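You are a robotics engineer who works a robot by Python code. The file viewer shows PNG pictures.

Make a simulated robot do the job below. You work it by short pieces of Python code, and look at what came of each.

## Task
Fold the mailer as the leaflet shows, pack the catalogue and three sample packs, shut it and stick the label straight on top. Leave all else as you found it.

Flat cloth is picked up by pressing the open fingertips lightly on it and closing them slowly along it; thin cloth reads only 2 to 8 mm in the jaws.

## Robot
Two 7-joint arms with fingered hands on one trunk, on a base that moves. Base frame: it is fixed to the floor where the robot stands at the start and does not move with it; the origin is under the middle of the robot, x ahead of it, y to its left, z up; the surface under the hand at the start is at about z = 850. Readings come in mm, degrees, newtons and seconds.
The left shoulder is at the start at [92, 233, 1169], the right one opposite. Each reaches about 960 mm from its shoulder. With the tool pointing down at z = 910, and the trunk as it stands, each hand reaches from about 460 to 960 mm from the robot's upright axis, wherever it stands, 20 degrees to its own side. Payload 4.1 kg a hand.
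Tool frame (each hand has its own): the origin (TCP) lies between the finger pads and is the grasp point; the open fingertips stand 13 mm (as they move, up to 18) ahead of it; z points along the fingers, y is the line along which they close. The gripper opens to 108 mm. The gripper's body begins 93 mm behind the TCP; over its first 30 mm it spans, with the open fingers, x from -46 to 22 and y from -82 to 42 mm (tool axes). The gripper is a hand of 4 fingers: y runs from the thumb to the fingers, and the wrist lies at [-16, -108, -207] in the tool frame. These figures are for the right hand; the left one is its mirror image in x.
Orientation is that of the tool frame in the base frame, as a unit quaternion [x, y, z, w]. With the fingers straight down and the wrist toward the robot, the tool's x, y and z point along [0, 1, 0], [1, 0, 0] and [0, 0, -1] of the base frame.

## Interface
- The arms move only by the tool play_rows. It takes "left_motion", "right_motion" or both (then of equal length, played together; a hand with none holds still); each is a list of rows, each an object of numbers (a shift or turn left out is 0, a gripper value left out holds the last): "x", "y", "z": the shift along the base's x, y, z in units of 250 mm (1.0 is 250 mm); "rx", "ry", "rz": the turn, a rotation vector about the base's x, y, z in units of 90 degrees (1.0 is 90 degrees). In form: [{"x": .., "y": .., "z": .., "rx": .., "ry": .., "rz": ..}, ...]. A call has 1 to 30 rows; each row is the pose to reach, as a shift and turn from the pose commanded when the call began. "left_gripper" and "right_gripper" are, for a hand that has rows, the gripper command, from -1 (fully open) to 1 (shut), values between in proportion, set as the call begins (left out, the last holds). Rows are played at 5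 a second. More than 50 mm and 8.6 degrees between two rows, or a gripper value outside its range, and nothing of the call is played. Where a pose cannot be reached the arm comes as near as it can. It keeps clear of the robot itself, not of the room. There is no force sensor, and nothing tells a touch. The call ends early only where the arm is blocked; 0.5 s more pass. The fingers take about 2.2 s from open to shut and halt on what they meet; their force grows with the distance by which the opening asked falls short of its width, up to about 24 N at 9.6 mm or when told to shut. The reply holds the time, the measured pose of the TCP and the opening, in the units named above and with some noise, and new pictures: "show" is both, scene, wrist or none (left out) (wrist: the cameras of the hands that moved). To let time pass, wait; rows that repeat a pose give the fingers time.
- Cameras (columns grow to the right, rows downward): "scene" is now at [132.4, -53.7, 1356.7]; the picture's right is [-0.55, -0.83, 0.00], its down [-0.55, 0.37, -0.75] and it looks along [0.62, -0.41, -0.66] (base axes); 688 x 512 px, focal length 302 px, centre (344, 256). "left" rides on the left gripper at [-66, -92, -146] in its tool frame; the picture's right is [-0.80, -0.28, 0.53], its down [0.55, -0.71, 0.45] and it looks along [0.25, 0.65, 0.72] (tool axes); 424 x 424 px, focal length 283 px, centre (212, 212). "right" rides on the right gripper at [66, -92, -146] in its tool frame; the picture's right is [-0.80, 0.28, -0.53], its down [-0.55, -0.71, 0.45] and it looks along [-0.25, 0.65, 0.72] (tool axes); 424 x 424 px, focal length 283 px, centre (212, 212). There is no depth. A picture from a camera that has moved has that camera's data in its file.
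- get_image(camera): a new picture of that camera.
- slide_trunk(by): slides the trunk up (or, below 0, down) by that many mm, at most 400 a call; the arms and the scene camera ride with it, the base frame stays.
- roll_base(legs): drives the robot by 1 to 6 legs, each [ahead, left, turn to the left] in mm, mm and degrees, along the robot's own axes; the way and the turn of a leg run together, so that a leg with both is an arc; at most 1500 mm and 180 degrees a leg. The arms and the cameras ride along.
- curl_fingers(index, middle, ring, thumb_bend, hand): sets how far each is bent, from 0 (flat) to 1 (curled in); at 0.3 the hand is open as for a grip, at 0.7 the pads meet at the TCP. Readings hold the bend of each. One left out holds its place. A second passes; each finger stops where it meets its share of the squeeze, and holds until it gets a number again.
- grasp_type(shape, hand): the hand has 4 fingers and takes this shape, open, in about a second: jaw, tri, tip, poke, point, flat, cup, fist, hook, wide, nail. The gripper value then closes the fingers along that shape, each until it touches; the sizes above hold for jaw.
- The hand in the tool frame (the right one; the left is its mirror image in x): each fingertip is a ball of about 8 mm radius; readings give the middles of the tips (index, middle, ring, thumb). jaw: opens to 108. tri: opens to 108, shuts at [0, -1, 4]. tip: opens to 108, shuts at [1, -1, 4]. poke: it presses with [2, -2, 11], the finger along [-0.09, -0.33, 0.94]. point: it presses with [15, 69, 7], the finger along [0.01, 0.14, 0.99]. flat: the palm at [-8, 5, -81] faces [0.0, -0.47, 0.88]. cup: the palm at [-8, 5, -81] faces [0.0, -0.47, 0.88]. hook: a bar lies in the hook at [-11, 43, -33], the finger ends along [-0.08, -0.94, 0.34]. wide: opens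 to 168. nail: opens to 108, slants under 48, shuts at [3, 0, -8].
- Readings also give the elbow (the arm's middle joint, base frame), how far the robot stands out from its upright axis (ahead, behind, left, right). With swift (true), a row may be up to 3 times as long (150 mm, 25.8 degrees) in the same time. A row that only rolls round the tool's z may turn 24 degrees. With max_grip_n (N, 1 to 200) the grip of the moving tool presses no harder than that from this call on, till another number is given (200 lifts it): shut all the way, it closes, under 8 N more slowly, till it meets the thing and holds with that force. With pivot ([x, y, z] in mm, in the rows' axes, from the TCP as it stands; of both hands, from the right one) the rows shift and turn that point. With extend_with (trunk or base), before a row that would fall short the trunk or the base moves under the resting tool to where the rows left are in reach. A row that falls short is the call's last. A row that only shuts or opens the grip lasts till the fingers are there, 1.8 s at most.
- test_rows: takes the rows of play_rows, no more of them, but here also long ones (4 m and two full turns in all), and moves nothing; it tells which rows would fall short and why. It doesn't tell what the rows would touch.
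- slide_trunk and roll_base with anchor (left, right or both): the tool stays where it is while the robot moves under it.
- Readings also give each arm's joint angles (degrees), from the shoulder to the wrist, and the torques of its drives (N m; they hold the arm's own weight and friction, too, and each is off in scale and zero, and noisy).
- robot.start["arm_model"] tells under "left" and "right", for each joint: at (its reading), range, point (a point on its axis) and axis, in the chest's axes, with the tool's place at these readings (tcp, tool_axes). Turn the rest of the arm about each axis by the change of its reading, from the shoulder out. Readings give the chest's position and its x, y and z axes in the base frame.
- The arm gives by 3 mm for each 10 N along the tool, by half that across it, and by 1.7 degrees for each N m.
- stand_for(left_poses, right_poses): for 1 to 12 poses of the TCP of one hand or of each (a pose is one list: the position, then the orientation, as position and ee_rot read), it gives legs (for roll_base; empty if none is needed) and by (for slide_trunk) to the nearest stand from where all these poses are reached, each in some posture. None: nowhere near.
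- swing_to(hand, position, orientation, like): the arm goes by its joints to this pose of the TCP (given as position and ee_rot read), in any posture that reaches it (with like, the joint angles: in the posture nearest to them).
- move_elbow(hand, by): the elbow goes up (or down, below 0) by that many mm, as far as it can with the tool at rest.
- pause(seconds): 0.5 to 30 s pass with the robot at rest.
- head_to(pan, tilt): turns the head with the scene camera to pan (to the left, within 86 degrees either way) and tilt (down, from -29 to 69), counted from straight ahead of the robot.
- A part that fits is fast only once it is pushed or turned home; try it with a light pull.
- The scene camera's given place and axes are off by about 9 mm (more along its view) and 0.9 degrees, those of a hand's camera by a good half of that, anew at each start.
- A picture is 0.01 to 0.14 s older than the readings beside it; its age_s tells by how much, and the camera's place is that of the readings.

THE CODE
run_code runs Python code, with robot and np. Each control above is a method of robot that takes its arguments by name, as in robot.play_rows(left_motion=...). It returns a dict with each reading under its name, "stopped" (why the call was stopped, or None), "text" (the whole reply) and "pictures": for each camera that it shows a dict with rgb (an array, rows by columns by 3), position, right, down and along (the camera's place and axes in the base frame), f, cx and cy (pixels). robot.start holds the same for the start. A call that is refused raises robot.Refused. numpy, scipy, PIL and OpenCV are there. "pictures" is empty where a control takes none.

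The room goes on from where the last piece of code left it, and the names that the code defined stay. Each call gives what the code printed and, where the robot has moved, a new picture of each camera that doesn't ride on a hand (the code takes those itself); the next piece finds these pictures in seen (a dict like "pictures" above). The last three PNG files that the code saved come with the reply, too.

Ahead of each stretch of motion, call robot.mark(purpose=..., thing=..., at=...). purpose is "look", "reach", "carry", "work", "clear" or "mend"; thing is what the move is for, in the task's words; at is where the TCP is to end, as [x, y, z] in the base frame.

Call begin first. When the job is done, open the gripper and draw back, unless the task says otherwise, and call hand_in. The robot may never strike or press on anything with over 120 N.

Request:
begin()

```text
The code runs in /workdir/runs/start0.
t: 0.0
left_position: [606.1, -4.0, 981.2]
left_ee_rot: [0.707, 0.707, -0.001, -0.001]
left_gripper_width: 107.5
left_shape: jaw
left_bend: [0.3, 0.3, 0.3, 0.3]
left_fingertips: [[-8.8, 61.1, 4.2], [10.1, 60.7, 3.5], [28.6, 62.2, -0.1], [6.9, -60.7, 2.3]]
left_joint angles: [91.3, 41.4, -83.5, 121.2, 55.6, -85.1, 102.9]
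left_joint torques: [33.65, 5.25, 8.62, 3.13, -1.65, -0.12, -0.28]
left_elbow: [454.2, 349.3, 1218.4]
right_position: [455.2, -474.3, 1032.0]
right_ee_rot: [0.707, 0.707, 0.001, -0.001]
right_gripper_width: 107.9
right_shape: jaw
right_bend: [0.3, 0.3, 0.3, 0.3]
right_fingertips: [[8.7, 60.8, 3.9], [-9.9, 62.2, 3.9], [-26.5, 62.4, -0.6], [-7.3, -61.6, 1.6]]
right_joint angles: [4.6, 145.8, -42.6, 132.3, 25.1, 1.3, 103.5]
right_joint torques: [6.13, 16.05, 4.88, -2.69, 0.23, -0.34, -0.04]
right_elbow: [77.8, -474.5, 1453.5]
trunk travel left (down, up): [-654.0, 286.0]
robot x, y, heading: [-0.8, 0.1, -0.1]
stands out: [688.0, 289.0, 417.0, 568.0]
chest position: [4.0, -0.7, 1147.7]
chest axes: [[1.0, 0.0, -0.0033], [0.0, 1.0, 0.0014], [0.0033, -0.0014, 1.0]]
head pan, tilt: [-33.5, 41.4]
at 0 s; pictures: scene
```

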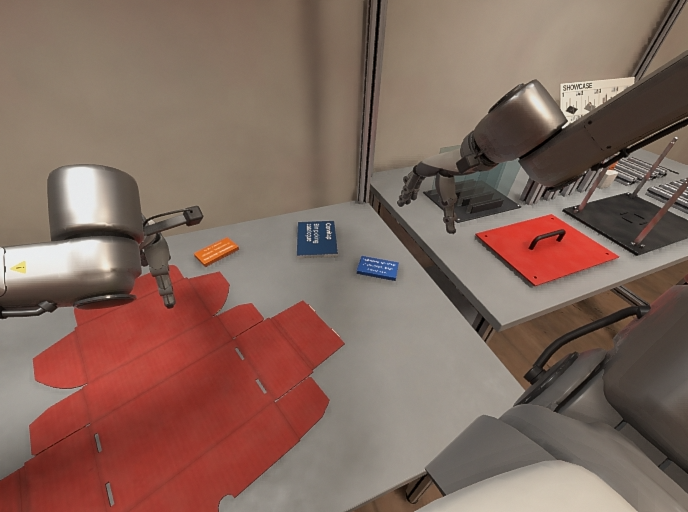

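```python
import PIL.Image as I, json
print(robot.start.keys())
print(robot.start['arm_model'])
def save(p,name,scale=1):
    im=I.fromarray(np.asarray(p['rgb']).astype('uint8'))
    if scale!=1: im=im.resize((int(im.width*scale),int(im.height*scale)),I.LANCZOS)
    im.save(name)
P0=robot.start['pictures']['scene']
robot.mark(purpose="look",thing="leaflet and table",at=[606,-4,981])
r=robot.head_to(pan=20,tilt=40)
P1=r['pictures']['scene']; save(P1,'a.png',2)
print({k:v for k,v in P1.items() if k!='rgb'})
```

```text
dict_keys(['stopped', 'text', 't', 'left_position', 'left_ee_rot', 'left_gripper_width', 'left_shape', 'left_bend', 'left_fingertips', 'left_joint angles', 'left_joint torques', 'left_elbow', 'right_position', 'right_ee_rot', 'right_gripper_width', 'right_shape', 'right_bend', 'right_fingertips', 'right_joint angles', 'right_joint torques', 'right_elbow', 'trunk travel left (down, up)', 'robot x, y, heading', 'stands out', 'chest position', 'chest axes', 'head pan, tilt', 'pictures', 'arm_model'])
{'left': {'at': [91.26, 41.43, -83.52, 121.18, 55.55, -85.1, 102.9], 'range': [[-66.0, 170.0], [-23.0, 147.0], [-147.0, 147.0], [2.0, 144.0], [-164.0, 164.0], [-115.0, 115.0], [-172.0, 172.0]], 'point': [[66.3, 167.3, 0.3], [87.9, 234.3, 21.5], [192.6, 278.7, 37.9], [449.6, 353.8, 71.5], [467.6, 246.9, 51.7], [490.2, 14.3, 45.0], [523.5, 14.3, 1.2]], 'axis': [[0.001, -0.9557, -0.2942], [-0.025, -0.2941, 0.9554], [-0.9112, -0.3865, -0.1428], [0.0713, 0.1936, -0.9785], [0.1246, 0.9716, 0.2013], [-0.7758, 0.2219, -0.5907], [-0.6057, 0.0008, 0.7957]], 'slides': [False, False, False, False, False, False, False], 'tcp': [599.5, -2.1, -161.4], 'tool_axes': [[-0.0006, 1.0, -0.0015], [1.0, 0.0006, 0.0048], [0.0048, -0.0015, -1.0]]}, 'right': {'at': [4.58, 145.79, -42.6, 132.3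, 25.14, 1.28, 103.47], 'range': [[-66.0, 170.0], [-23.0, 147.0], [-147.0, 147.0], [2.0, 144.0], [-164.0, 164.0], [-115.0, 115.0], [-172.0, 172.0]], 'point': [[66.3, -164.1, 0.7], [68.0, -237.6, 0.9], [62.0, -302.2, 95.8], [72.4, -469.8, 307.0], [152.1, -496.9, 235.8], [339.5, -486.8, 96.4], [372.8, -486.9, 52.7]], 'axis': [[-0.001, -0.9549, 0.2968], [-0.9965, -0.0237, -0.0796], [-0.0526, -0.5617, 0.8257], [0.6272, 0.6248, 0.465], [0.6101, -0.0231, -0.792], [0.7735, 0.2341, 0.589], [0.6061, -0.0013, -0.7954]], 'slides': [False, False, False, False, False, False, False], 'tcp': [448.8, -470.9, -110.0], 'tool_axes': [[-0.0001, 1.0, -0.0017], [1.0, 0.0001, 0.0054], [0.0054, -0.0017, -1.0]]}}
{'position': array([ 143.4,   30.6, 1358.9]), 'right': array([ 0.3425, -0.9395, -0.0024]), 'down': array([-0.6074, -0.2195, -0.7635]), 'along': array([ 0.7167,  0.263 , -0.6459]), 'f': 301.6, 'cx': 344.0, 'cy': 256.0, 'age_s': 0.11}
at 2 s; pictures: scene, a.png
```

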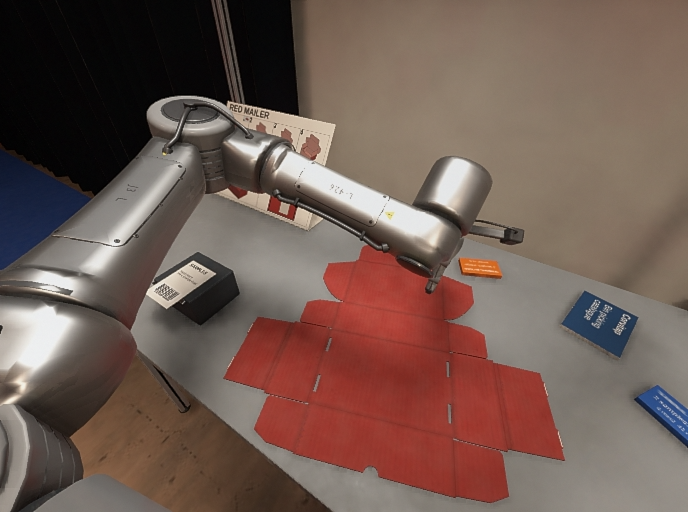

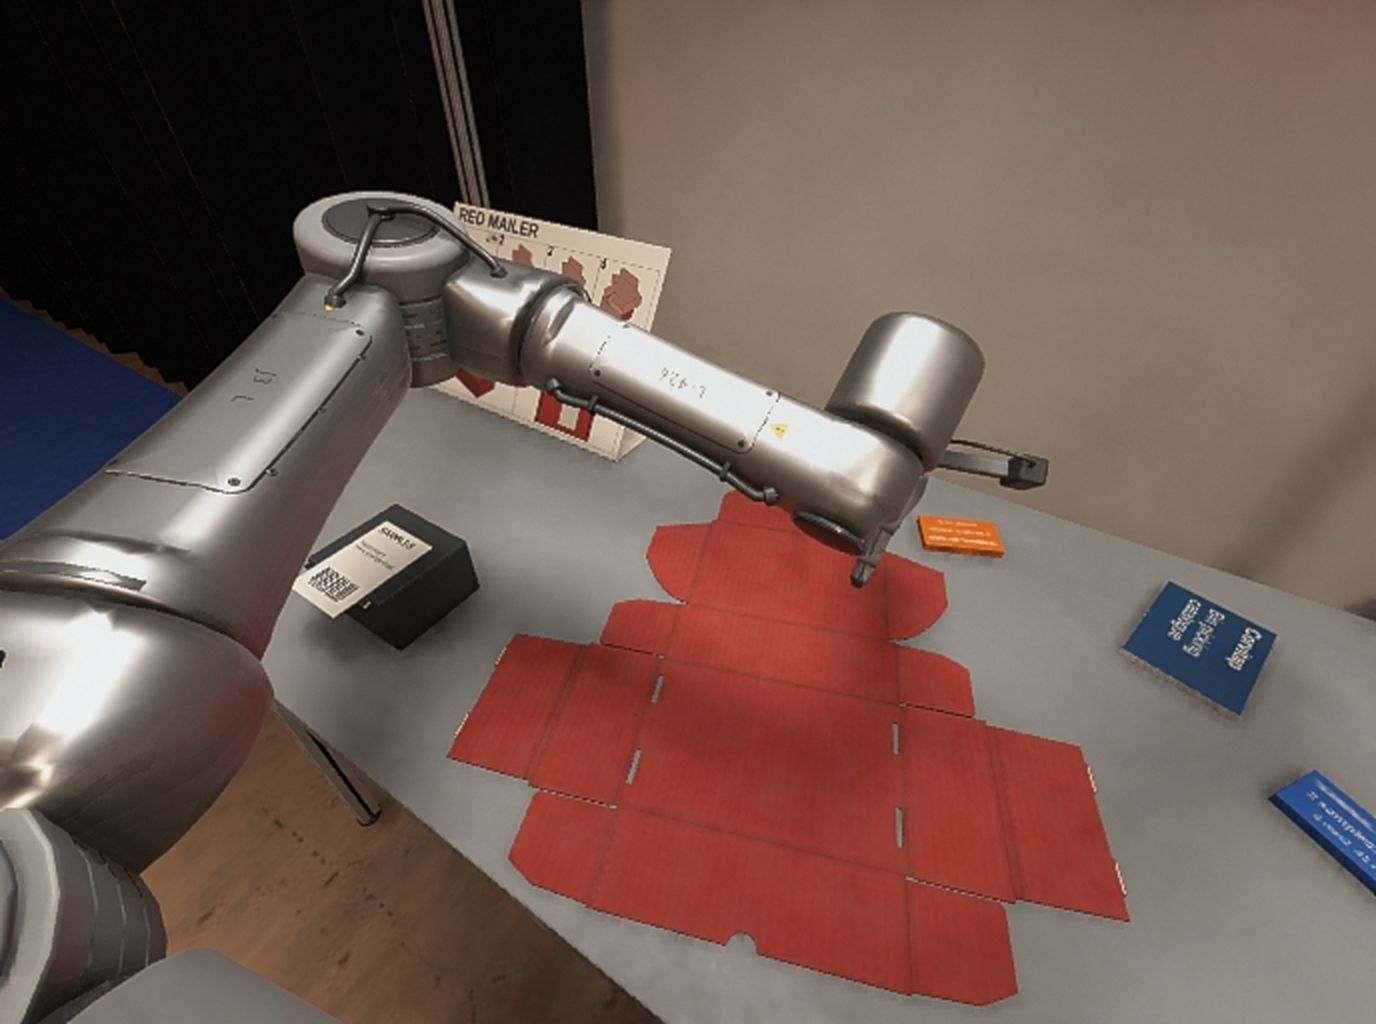

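```python
L=robot.get_image(camera='left'); R=robot.get_image(camera='right')
print(L.keys()); 
for k,x in (('l',L),('r',R)):
    p=list(x['pictures'].values())[0]; save(p,k+'.png',2); print({k:v for k,v in p.items() if k!='rgb'})
def ray(p,u,v):
    d=np.array(p['along'])+np.array(p['right'])*(u-p['cx'])/p['f']+np.array(p['down'])*(v-p['cy'])/p['f']
    return d/np.linalg.norm(d)
def hit(p,u,v,z=850):
    d=ray(p,u,v); o=np.array(p['position']); return o+d*(z-o[2])/d[2]
def proj(p,X):
    d=np.array(X,float)-np.array(p['position']); a=d@np.array(p['along'])
    return np.stack([p['cx']+p['f']*(d@np.array(p['right']))/a, p['cy']+p['f']*(d@np.array(p['down']))/a],-1)
for n,(u,v) in dict(a=(616,806),b=(664,657),c=(902,703),d=(907,879),e=(591,903),f=(910,993),g=(685,603),h=(894,641),i=(448,756),j=(514,633),k=(1130,920),l=(1079,746),m=(726,492),leaf=(617,461),leaf2=(430,390)).items():
    print(n,hit(P1,u/2,v/2).round())
```

```text
dict_keys(['stopped', 'text', 'taken', 'pictures'])
{'position': array([ 514.1,  -69.8, 1126.4]), 'right': array([-0.2833, -0.7968, -0.5337]), 'down': array([-0.7076,  0.5492, -0.4444]), 'along': array([ 0.6472,  0.2517, -0.7195]), 'f': 282.6, 'cx': 212.0, 'cy': 212.0, 'age_s': 0.091}
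{'position': array([ 363.9, -409.4, 1178.8]), 'right': array([ 0.2846, -0.7986,  0.5303]), 'down': array([-0.7056, -0.549 , -0.448 ]), 'along': array([ 0.6489, -0.2467, -0.7197]), 'f': 282.6, 'cx': 212.0, 'cy': 212.0, 'age_s': 0.114}
a [333. 165. 850.]
b [485. 183. 850.]
c [513. -49. 850.]
d [359. -66. 850.]
e [263. 152. 850.]
f [289. -74. 850.]
g [560. 187. 850.]
h [586. -35. 850.]
i [322. 323. 850.]
j [460. 343. 850.]
k [ 387. -220.  850.]
l [ 523. -202.  850.]
m [765. 204. 850.]
leaf [781. 374. 850.]
leaf2 [863. 767. 850.]
at 2 s; pictures: l.png, r.png
```

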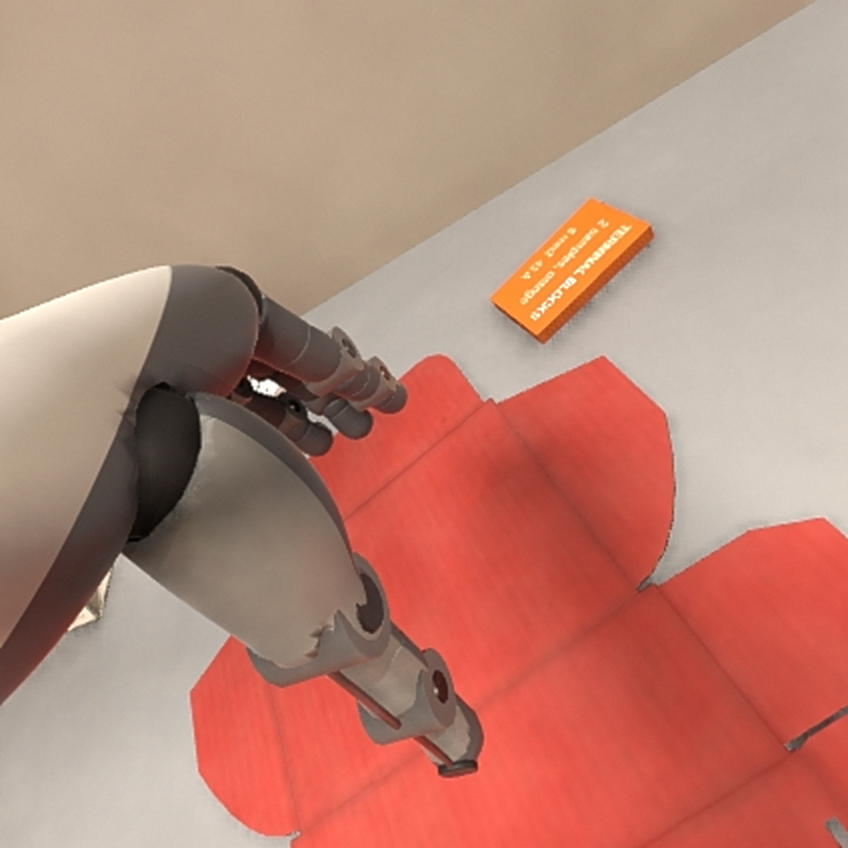

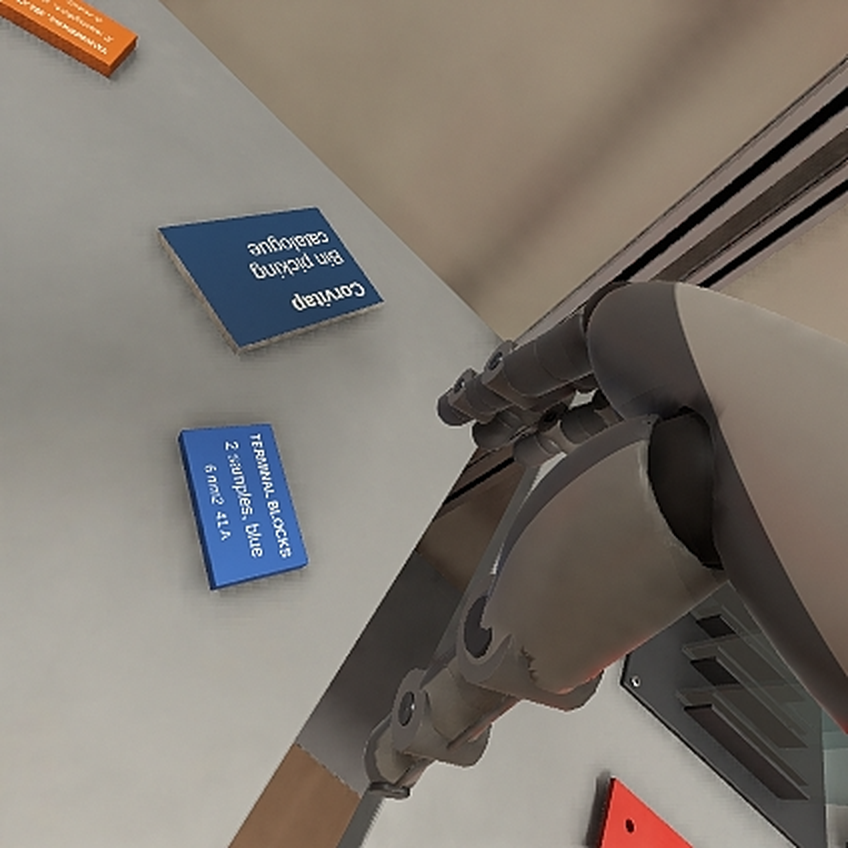

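```python
lib = r'''
import numpy as np, PIL.Image as I, cv2
from scipy.spatial.transform import Rotation as Rot, Slerp
A=np.array
def unit(v): v=A(v,float); return v/np.linalg.norm(v)
def Rx(a): return Rot.from_euler('x',a,degrees=True)
def Ry(a): return Rot.from_euler('y',a,degrees=True)
def Rz(a): return Rot.from_euler('z',a,degrees=True)
DOWN=Rot.from_matrix(A([[0,1,0],[1,0,0],[0,0,-1.]]).T)
def frame(z,y):
    z=unit(z); y=A(y,float); y=unit(y-z*(y@z)); return Rot.from_matrix(np.stack([np.cross(y,z),y,z],1))
CAM={'left':dict(p=A([-66,-92,-146.]),r=unit([-0.80,-0.28,0.53]),d=unit([0.55,-0.71,0.45]),a=unit([0.25,0.65,0.72])),
     'right':dict(p=A([66,-92,-146.]),r=unit([-0.80,0.28,-0.53]),d=unit([-0.55,-0.71,0.45]),a=unit([-0.25,0.65,0.72]))}
def camat(h,p,R):
    c=CAM[h]; return dict(position=A(p)+R.apply(c['p']),right=R.apply(c['r']),down=R.apply(c['d']),along=R.apply(c['a']),f=282.6,cx=212.,cy=212.)
'''
open('lib.py','w').write(lib); exec(lib)
state=dict(robot.start)
cmd={h:(A(state[h+'_position'],float),Rot.from_quat(state[h+'_ee_rot'])) for h in ('left','right')}
def meas(h,s=None):
    s=s or state; return A(s[h+'_position'],float),Rot.from_quat(s[h+'_ee_rot'])
def upd(r):
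    for k,v in r.items():
        if k!='pictures': state[k]=v
def torows(h,poses):
    p0,R0=cmd[h]; out=[]
    for p,R in poses:
        d=(A(p)-p0)/250; rv=(R*R0.inv()).as_rotvec(degrees=True)/90
        out.append(dict(x=float(d[0]),y=float(d[1]),z=float(d[2]),rx=float(rv[0]),ry=float(rv[1]),rz=float(rv[2])))
    return out
def seg(a,b,n):
    s=Slerp([0,1],Rot.concatenate([a[1],b[1]]))
    return [(A(a[0])+(A(b[0])-A(a[0]))*t,s(t)) for t in np.arange(1,n+1)/n]
def nrows(a,b,mm=40,deg=7.5):
    return max(1,int(np.ceil(max(np.linalg.norm(A(a[0])-A(b[0]))/mm,np.degrees((a[1]*b[1].inv()).magnitude())/deg))))
def path(h,wps,mm=40,deg=7.5,start=None):
    cur=start or cmd[h]; out=[]
    for w in wps:
        m=w[2] if len(w)>2 else mm
        out+=seg(cur,w,nrows(cur,w,m,deg)); cur=w[:2]
    return out
def test(h,poses):
    r=robot.test_rows(**{h+'_motion':torows(h,poses)}); return r['text']
# leaflet guess
Pl=list(L['pictures'].values())[0]
b1=hit(P1,617/2,461/2); b2=hit(P1,432/2,388/2); e=unit(b2-b1); print(b1,b2)
for tilt in (0,10,15,20):
    nb=A([e[1],-e[0],0]); up=A([0,0,1])*np.cos(np.radians(tilt))+nb*np.sin(np.radians(tilt)); n=np.cross(e,up)
    out=[]
    for u,v in ((671,249),(456,203)):
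        d=ray(P1,u/2,v/2); o=A(P1['position']); X=o+d*((b1-o)@n)/(d@n); out.append((X.round(),round((X-b1)@e),round((X-b1)@up)))
    print(tilt,out)
save(dict(rgb=P1['rgb'][85:245,200:350]),'a.png',6)
```

```text
[780.76039998 374.041384   850.        ] [869.52866258 767.83032016 850.        ]
0 [(array([ 758.,  274., 1161.]), -102, 311), (array([ 831.,  596., 1164.]), 227, 314)]
10 [(array([ 816.,  297., 1142.]), -67, 297), (array([ 896.,  650., 1146.]), 294, 300)]
15 [(array([ 844.,  308., 1133.]), -50, 293), (array([ 927.,  675., 1137.]), 326, 297)]
20 [(array([ 871.,  319., 1125.]), -34, 292), (array([ 958.,  700., 1128.]), 357, 296)]
at 2 s; pictures: a.png
```

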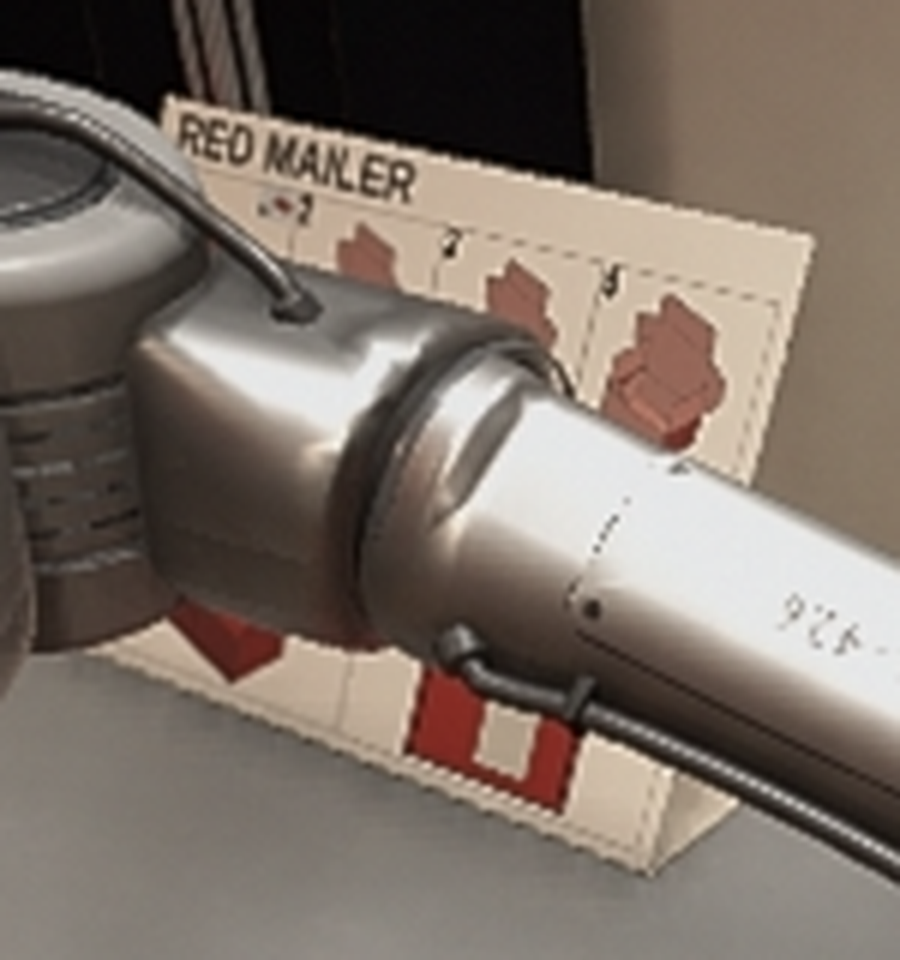

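```python
mask=np.zeros((424,424),np.uint8)
cv2.fillPoly(mask,[A([(0,158),(85,130),(125,135),(175,165),(205,195),(195,290),(244,365),(238,392),(215,392),(120,340),(0,424)])],1)
dist=cv2.distanceTransform(1-mask,cv2.DIST_L2,5)
tilt=18; nb=A([e[1],-e[0],0]); up=A([0,0,1])*np.cos(np.radians(tilt))+nb*np.sin(np.radians(tilt))
G=A([b1+e*s+up*t for s in np.linspace(-20,380,9) for t in np.linspace(10,260,7)])
rng=np.random.default_rng(0); best=[]
for i in range(60000):
    p=A([rng.uniform(480,680),rng.uniform(250,600),rng.uniform(1000,1200)])
    y,t,ro=rng.uniform(-20,70),rng.uniform(0,60),rng.uniform(-50,50)
    Rr=Rz(y)*Rx(ro)*Ry(-t)*DOWN
    c=camat('left',p,Rr); uv=proj(c,G)
    if uv.min()<4 or uv.max()>419: continue
    if (dist[uv[:,1].astype(int),uv[:,0].astype(int)]<3).any(): continue
    q=uv.reshape(9,7,2); ar=np.abs(np.cross(q[1:,:-1]-q[:-1,:-1],q[:-1,1:]-q[:-1,:-1]))
    best.append((ar.min(),ar.sum(),p.round(),round(y),round(t),round(ro),c['position'].round()))
best.sort(key=lambda b:-b[0])
for b in best[:15]: print(b)
```

```text
(np.float64(453.27160988549855), np.float64(40123.03033778349), array([ 566.,  585., 1105.]), -14, 28, 47, array([ 395.,  518., 1116.]))
(np.float64(414.1498040020399), np.float64(32883.804167366514), array([ 518.,  590., 1074.]), -12, 43, 42, array([ 338.,  549., 1063.]))
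(np.float64(410.95500034666105), np.float64(33850.57031127636), array([ 560.,  535., 1144.]), -18, 21, 45, array([ 392.,  464., 1172.]))
(np.float64(401.60508870175227), np.float64(30305.162407129537), array([ 520.,  558., 1127.]), -18, 29, 43, array([ 344.,  506., 1141.]))
(np.float64(400.17142172086636), np.float64(32429.470150639034), array([ 534.,  521., 1103.]), -15, 33, 48, array([ 357.,  468., 1102.]))
(np.float64(379.2176988679748), np.float64(29255.265525971838), array([ 490.,  593., 1049.]), -12, 48, 37, array([ 309.,  558., 1032.]))
(np.float64(369.63848985116715), np.float64(30155.662936648263), array([ 505.,  560., 1106.]), -11, 35, 41, array([ 331.,  499., 1114.]))
(np.float64(360.27866524459233), np.float64(30266.112666680692), array([ 491.,  576., 1009.]), -2, 59, 47, array([317., 542., 957.]))
(np.float64(360.2156878524517), np.float64(27652.301053114283), array([ 484.,  554., 1122.]), -12, 39, 34, array([ 307.,  503., 1133.]))
(np.float64(349.04546640365703), np.float64(29477.91357991327), array([ 557.,  474., 1166.]), -15, 20, 43, array([ 395.,  392., 1199.]))
(np.float64(347.21416210382284), np.float64(31498.671400046318), array([ 513.,  534., 1093.]), -7, 34, 47, array([ 344.,  458., 1092.]))
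(np.float64(345.4529264765834), np.float64(30165.416774422825), array([ 490.,  596., 1013.]), -3, 54, 42, array([315., 548., 978.]))
(np.float64(328.7466533009919), np.float64(32059.57621487826), array([ 485.,  575., 1063.]), 0, 40, 48, array([ 321.,  492., 1048.]))
(np.float64(326.874465698635), np.float64(32526.909134345664), array([ 490.,  413., 1001.]), 43, 7, -45, array([ 378.,  375., 1143.]))
(np.float64(326.56321032155444), np.float64(37130.71181977533), array([ 515.,  577., 1002.]), 10, 52, 45, array([356., 490., 966.]))
at 2 s; pictures: none, as the robot has not moved
```

```python
def play(left=None,right=None,lg=None,rg=None,show=None,quiet=False,**kw):
    n=max(len(left or []),len(right or []))
    if left is not None and right is not None:
        left=left+[left[-1]]*(n-len(left)); right=right+[right[-1]]*(n-len(right))
    i=0
    nch=int(np.ceil(n/30)); sz=int(np.ceil(n/nch))
    while i<n:
        a=dict(kw)
        for h,ps,g in (('left',left,lg),('right',right,rg)):
            if ps is not None:
                a[h+'_motion']=torows(h,ps[i:i+sz])
                if g is not None and i==0: a[h+'_gripper']=g
        if show and i+sz>=n: a['show']=show
        r=robot.play_rows(**a); upd(r)
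        for h,ps in (('left',left),('right',right)):
            if ps is not None: cmd[h]=(A(ps[i:i+sz][-1][0],float),ps[i:i+sz][-1][1])
        if r['stopped']:
            print('STOPPED',r['stopped']); print(r['text'])
            for h,ps in (('left',left),('right',right)):
                if ps is not None: cmd[h]=meas(h)
            break
        i+=sz
    if not quiet:
        for h,ps in (('left',left),('right',right)):
            if ps is not None:
                p,Rm=meas(h); print(h,'at',p,'err',(p-cmd[h][0]).round(1),round(np.degrees((Rm*cmd[h][1].inv()).magnitude()),1),'w',state[h+'_gripper_width'],'q',state[h+'_joint angles'],'elb',state[h+'_elbow'])
    return r
def img(c):
    return list(robot.get_image(camera=c)['pictures'].values())[0]
tgt=(A([545,545,1115.]),Rz(-14)*Rx(46)*Ry(-29)*DOWN)
ps=path('left',[tgt]); print(len(ps)); print(test('left',ps))
```

```text
15
every row is in reach
left fingertips at the last pose, as now bent (base frame): [[591.0, 508.0, 1128.0], [594.0, 520.0, 1142.0], [596.0, 530.0, 1157.0], [500.0, 584.0, 1099.0]]
at 2 s; pictures: scene
```

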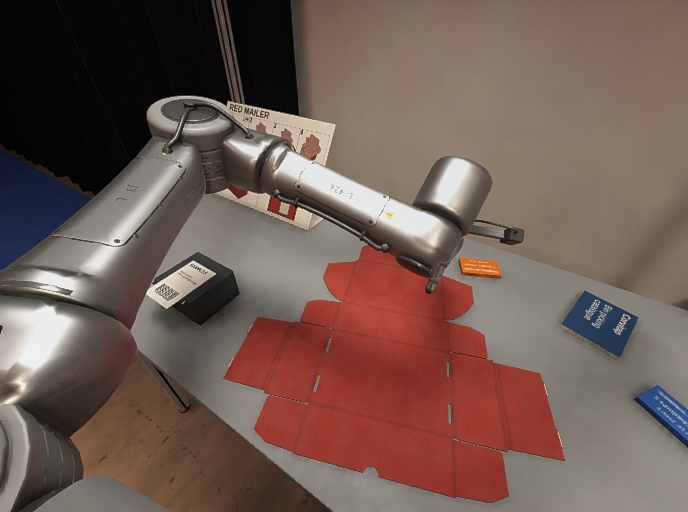

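```python
robot.mark(purpose="look",thing="leaflet",at=[545,545,1115])
r=play(left=ps)
PL1=img('left'); save(PL1,'l.png',2.5)
P2=img('scene'); save(P2,'a.png',2)
```

```text
left at [ 545.2  544.8 1115.9] err [ 0.2 -0.2  0.9] 0.2 w 107.3 q [111.5, 125.5, -126.5, 130.0, 8.0, -24.3, 41.0] elb [7.3, 600.6, 1234.9]
at 6 s; pictures: scene, l.png, a.png
```

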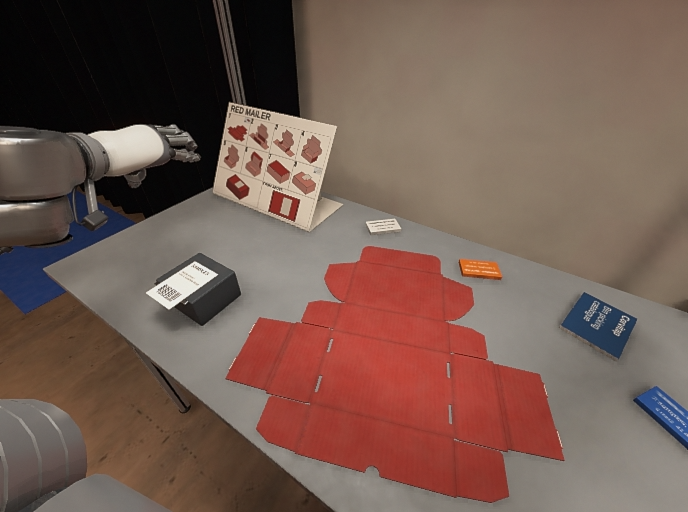

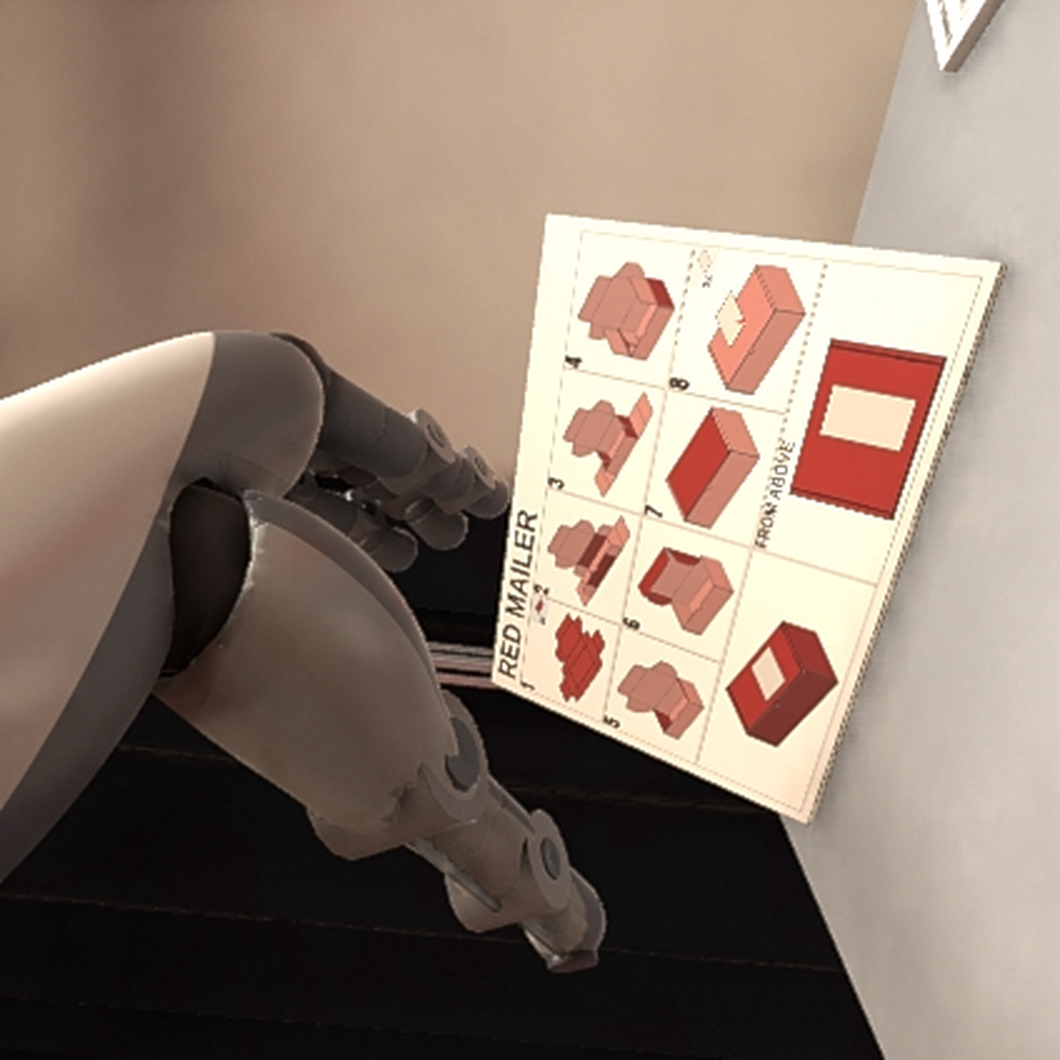

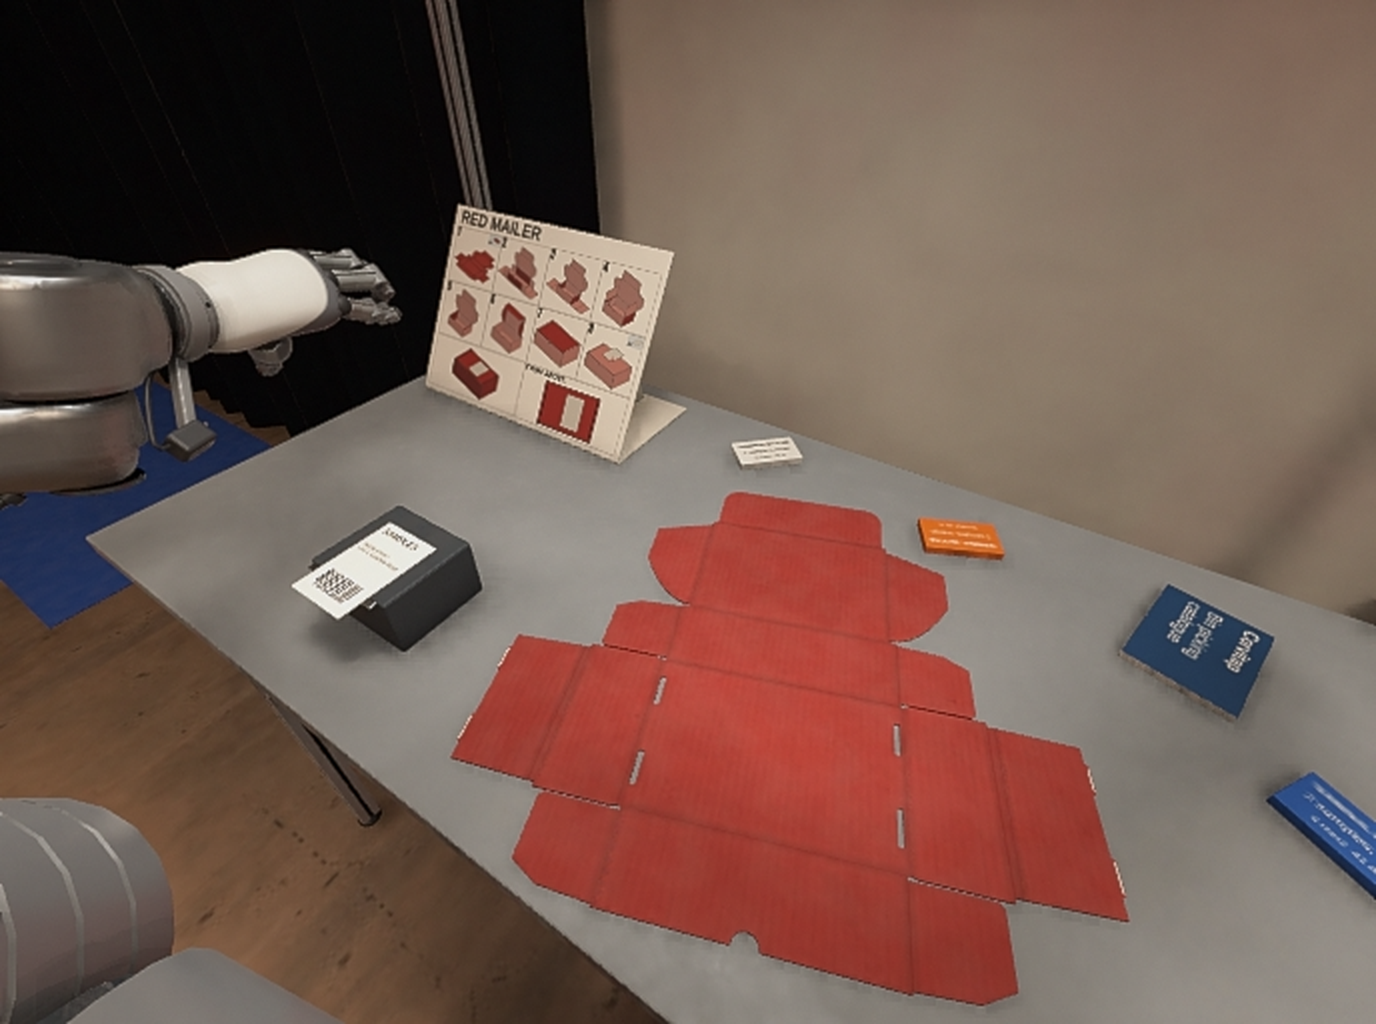

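```python
ims=[img('left')['rgb'].astype(np.float32) for _ in range(8)]
av=np.mean(ims,0)
src=np.float32([(492,682),(548,213),(1003,263),(808,823)])/2.5
W,H=1600,1200
Hm=cv2.getPerspectiveTransform(src,np.float32([(0,0),(W,0),(W,H),(0,H)]))
o=cv2.warpPerspective(av,Hm,(W,H),flags=cv2.INTER_LANCZOS4)
o=o+0.8*(o-cv2.GaussianBlur(o,(0,0),6))
I.fromarray(np.clip(o,0,255).astype('uint8')).save('l.png')
def avimg(c,n=5):
    ps_=[img(c) for _ in range(n)]; p=dict(ps_[-1]); p['rgb']=np.mean([q['rgb'].astype(np.float32) for q in ps_],0)
    for k in ('position','right','down','along'): p[k]=np.mean([q[k] for q in ps_],0)
    return p
def ortho(p,name,x0=200,x1=950,y0=-450,y1=650,z=850,s=1.3,grid=50):
    xs=x1-np.arange(int((x1-x0)*s))/s; ys=y1-np.arange(int((y1-y0)*s))/s
    X,Y=np.meshgrid(xs,ys,indexing='ij'); uv=proj(p,np.stack([X,Y,np.full_like(X,z)],-1)).astype(np.float32)
    o=cv2.remap(np.asarray(p['rgb'],np.float32),uv[...,0]-0.5,uv[...,1]-0.5,cv2.INTER_CUBIC); o=np.clip(o,0,255).astype('uint8').copy()
    if grid:
        for x in range(int(np.ceil(x0/grid))*grid,x1,grid):
            cv2.putText(o,str(x),(0,int((x1-x)*s)),0,0.4,(255,255,0),1)
            for y in range(int(np.ceil(y0/grid))*grid,y1,grid): cv2.drawMarker(o,(int((y1-y)*s),int((x1-x)*s)),(0,255,255),0,5)
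        for y in range(int(np.ceil(y0/grid))*grid,y1,grid): cv2.putText(o,str(y),(int((y1-y)*s)-10,10),0,0.4,(255,255,0),1)
    if name: I.fromarray(o).save(name)
    return o
P2=avimg('scene'); ortho(P2,'a.png')
```

```text
at 6 s; pictures: l.png, a.png
```

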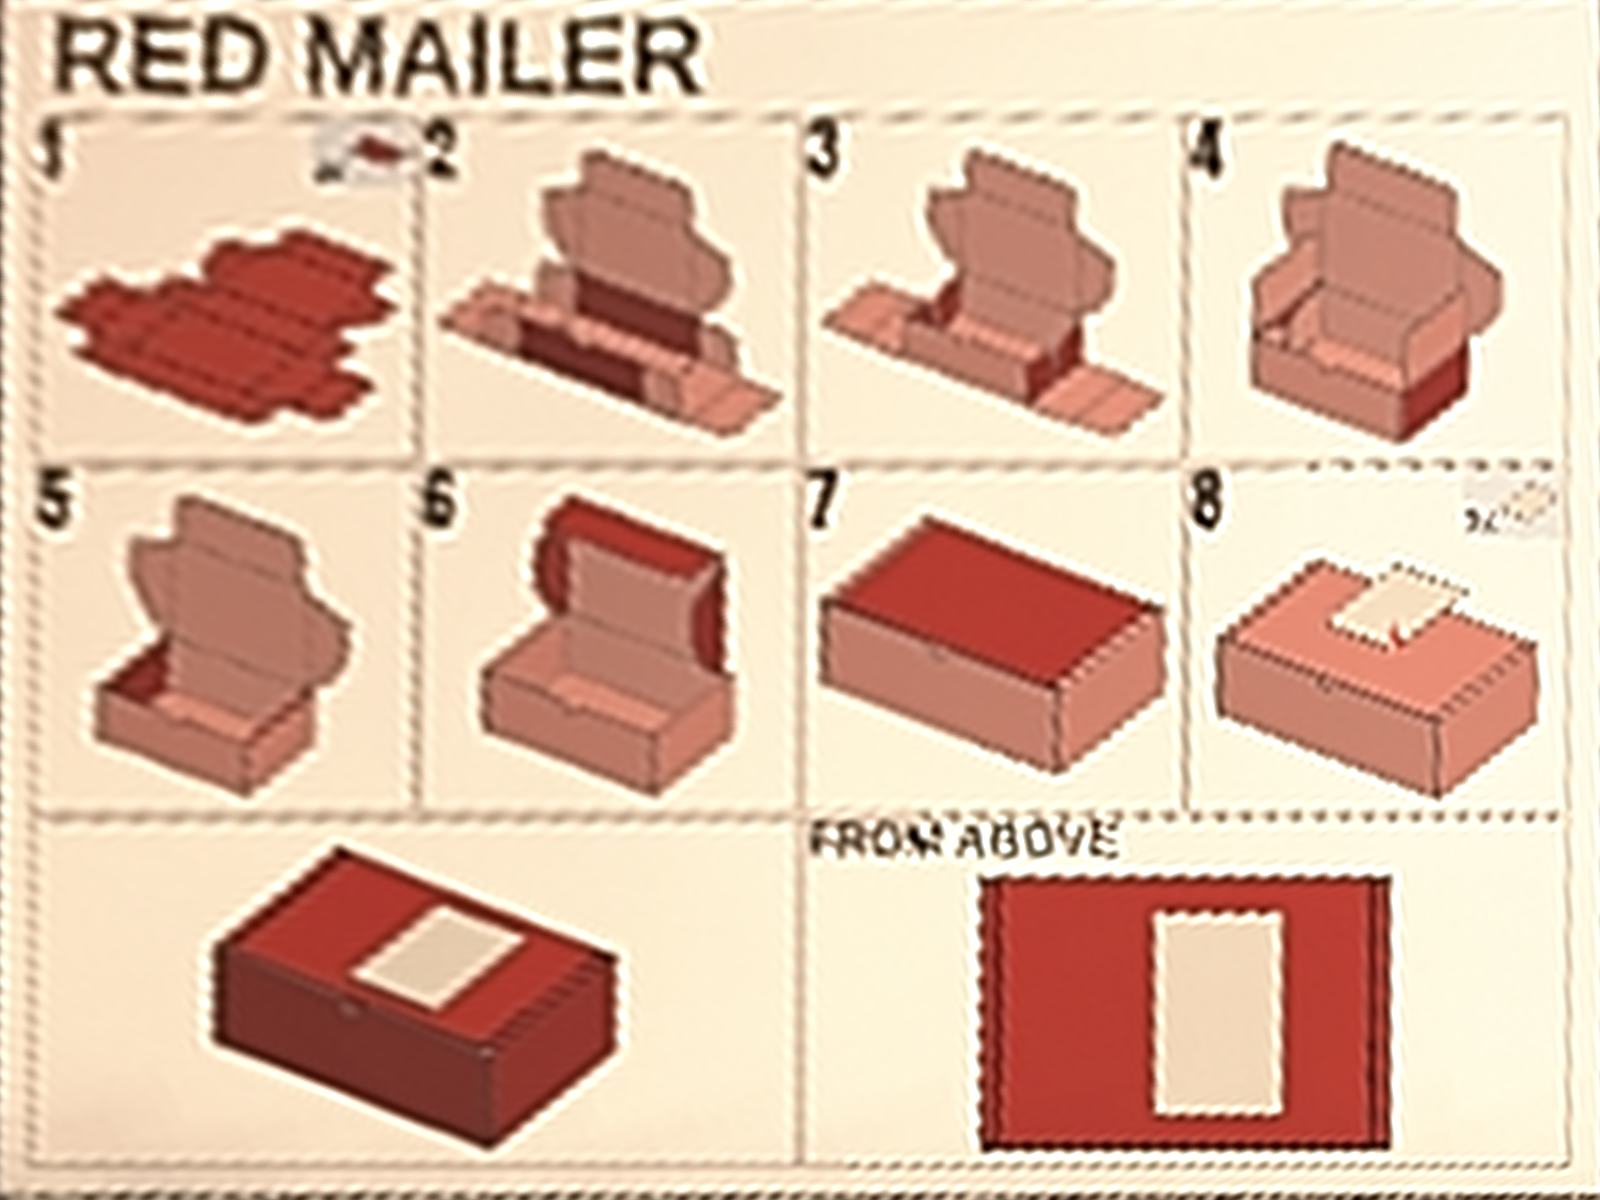

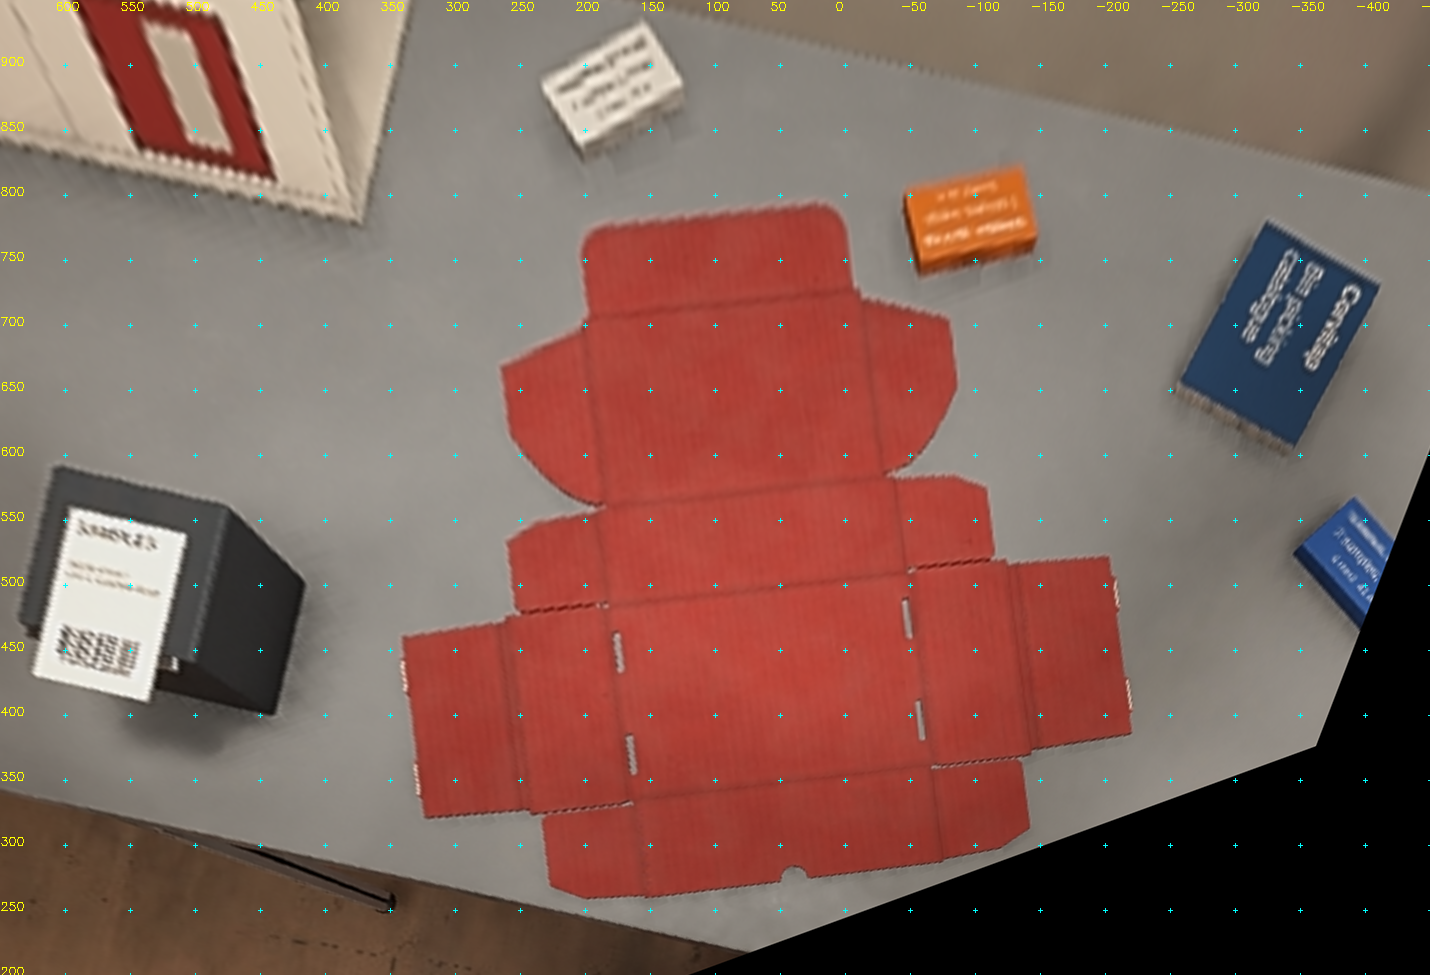

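```python
robot.mark(purpose="look",thing="mailer",at=[545,545,1115])
r=robot.head_to(pan=5,tilt=55); upd(r)
P3=avimg('scene'); save(P3,'a.png',2)
ortho(P3,'b.png',x0=200,x1=850,y0=-270,y1=400,s=2.2)
```

```text
at 7 s; pictures: scene, a.png, b.png
```

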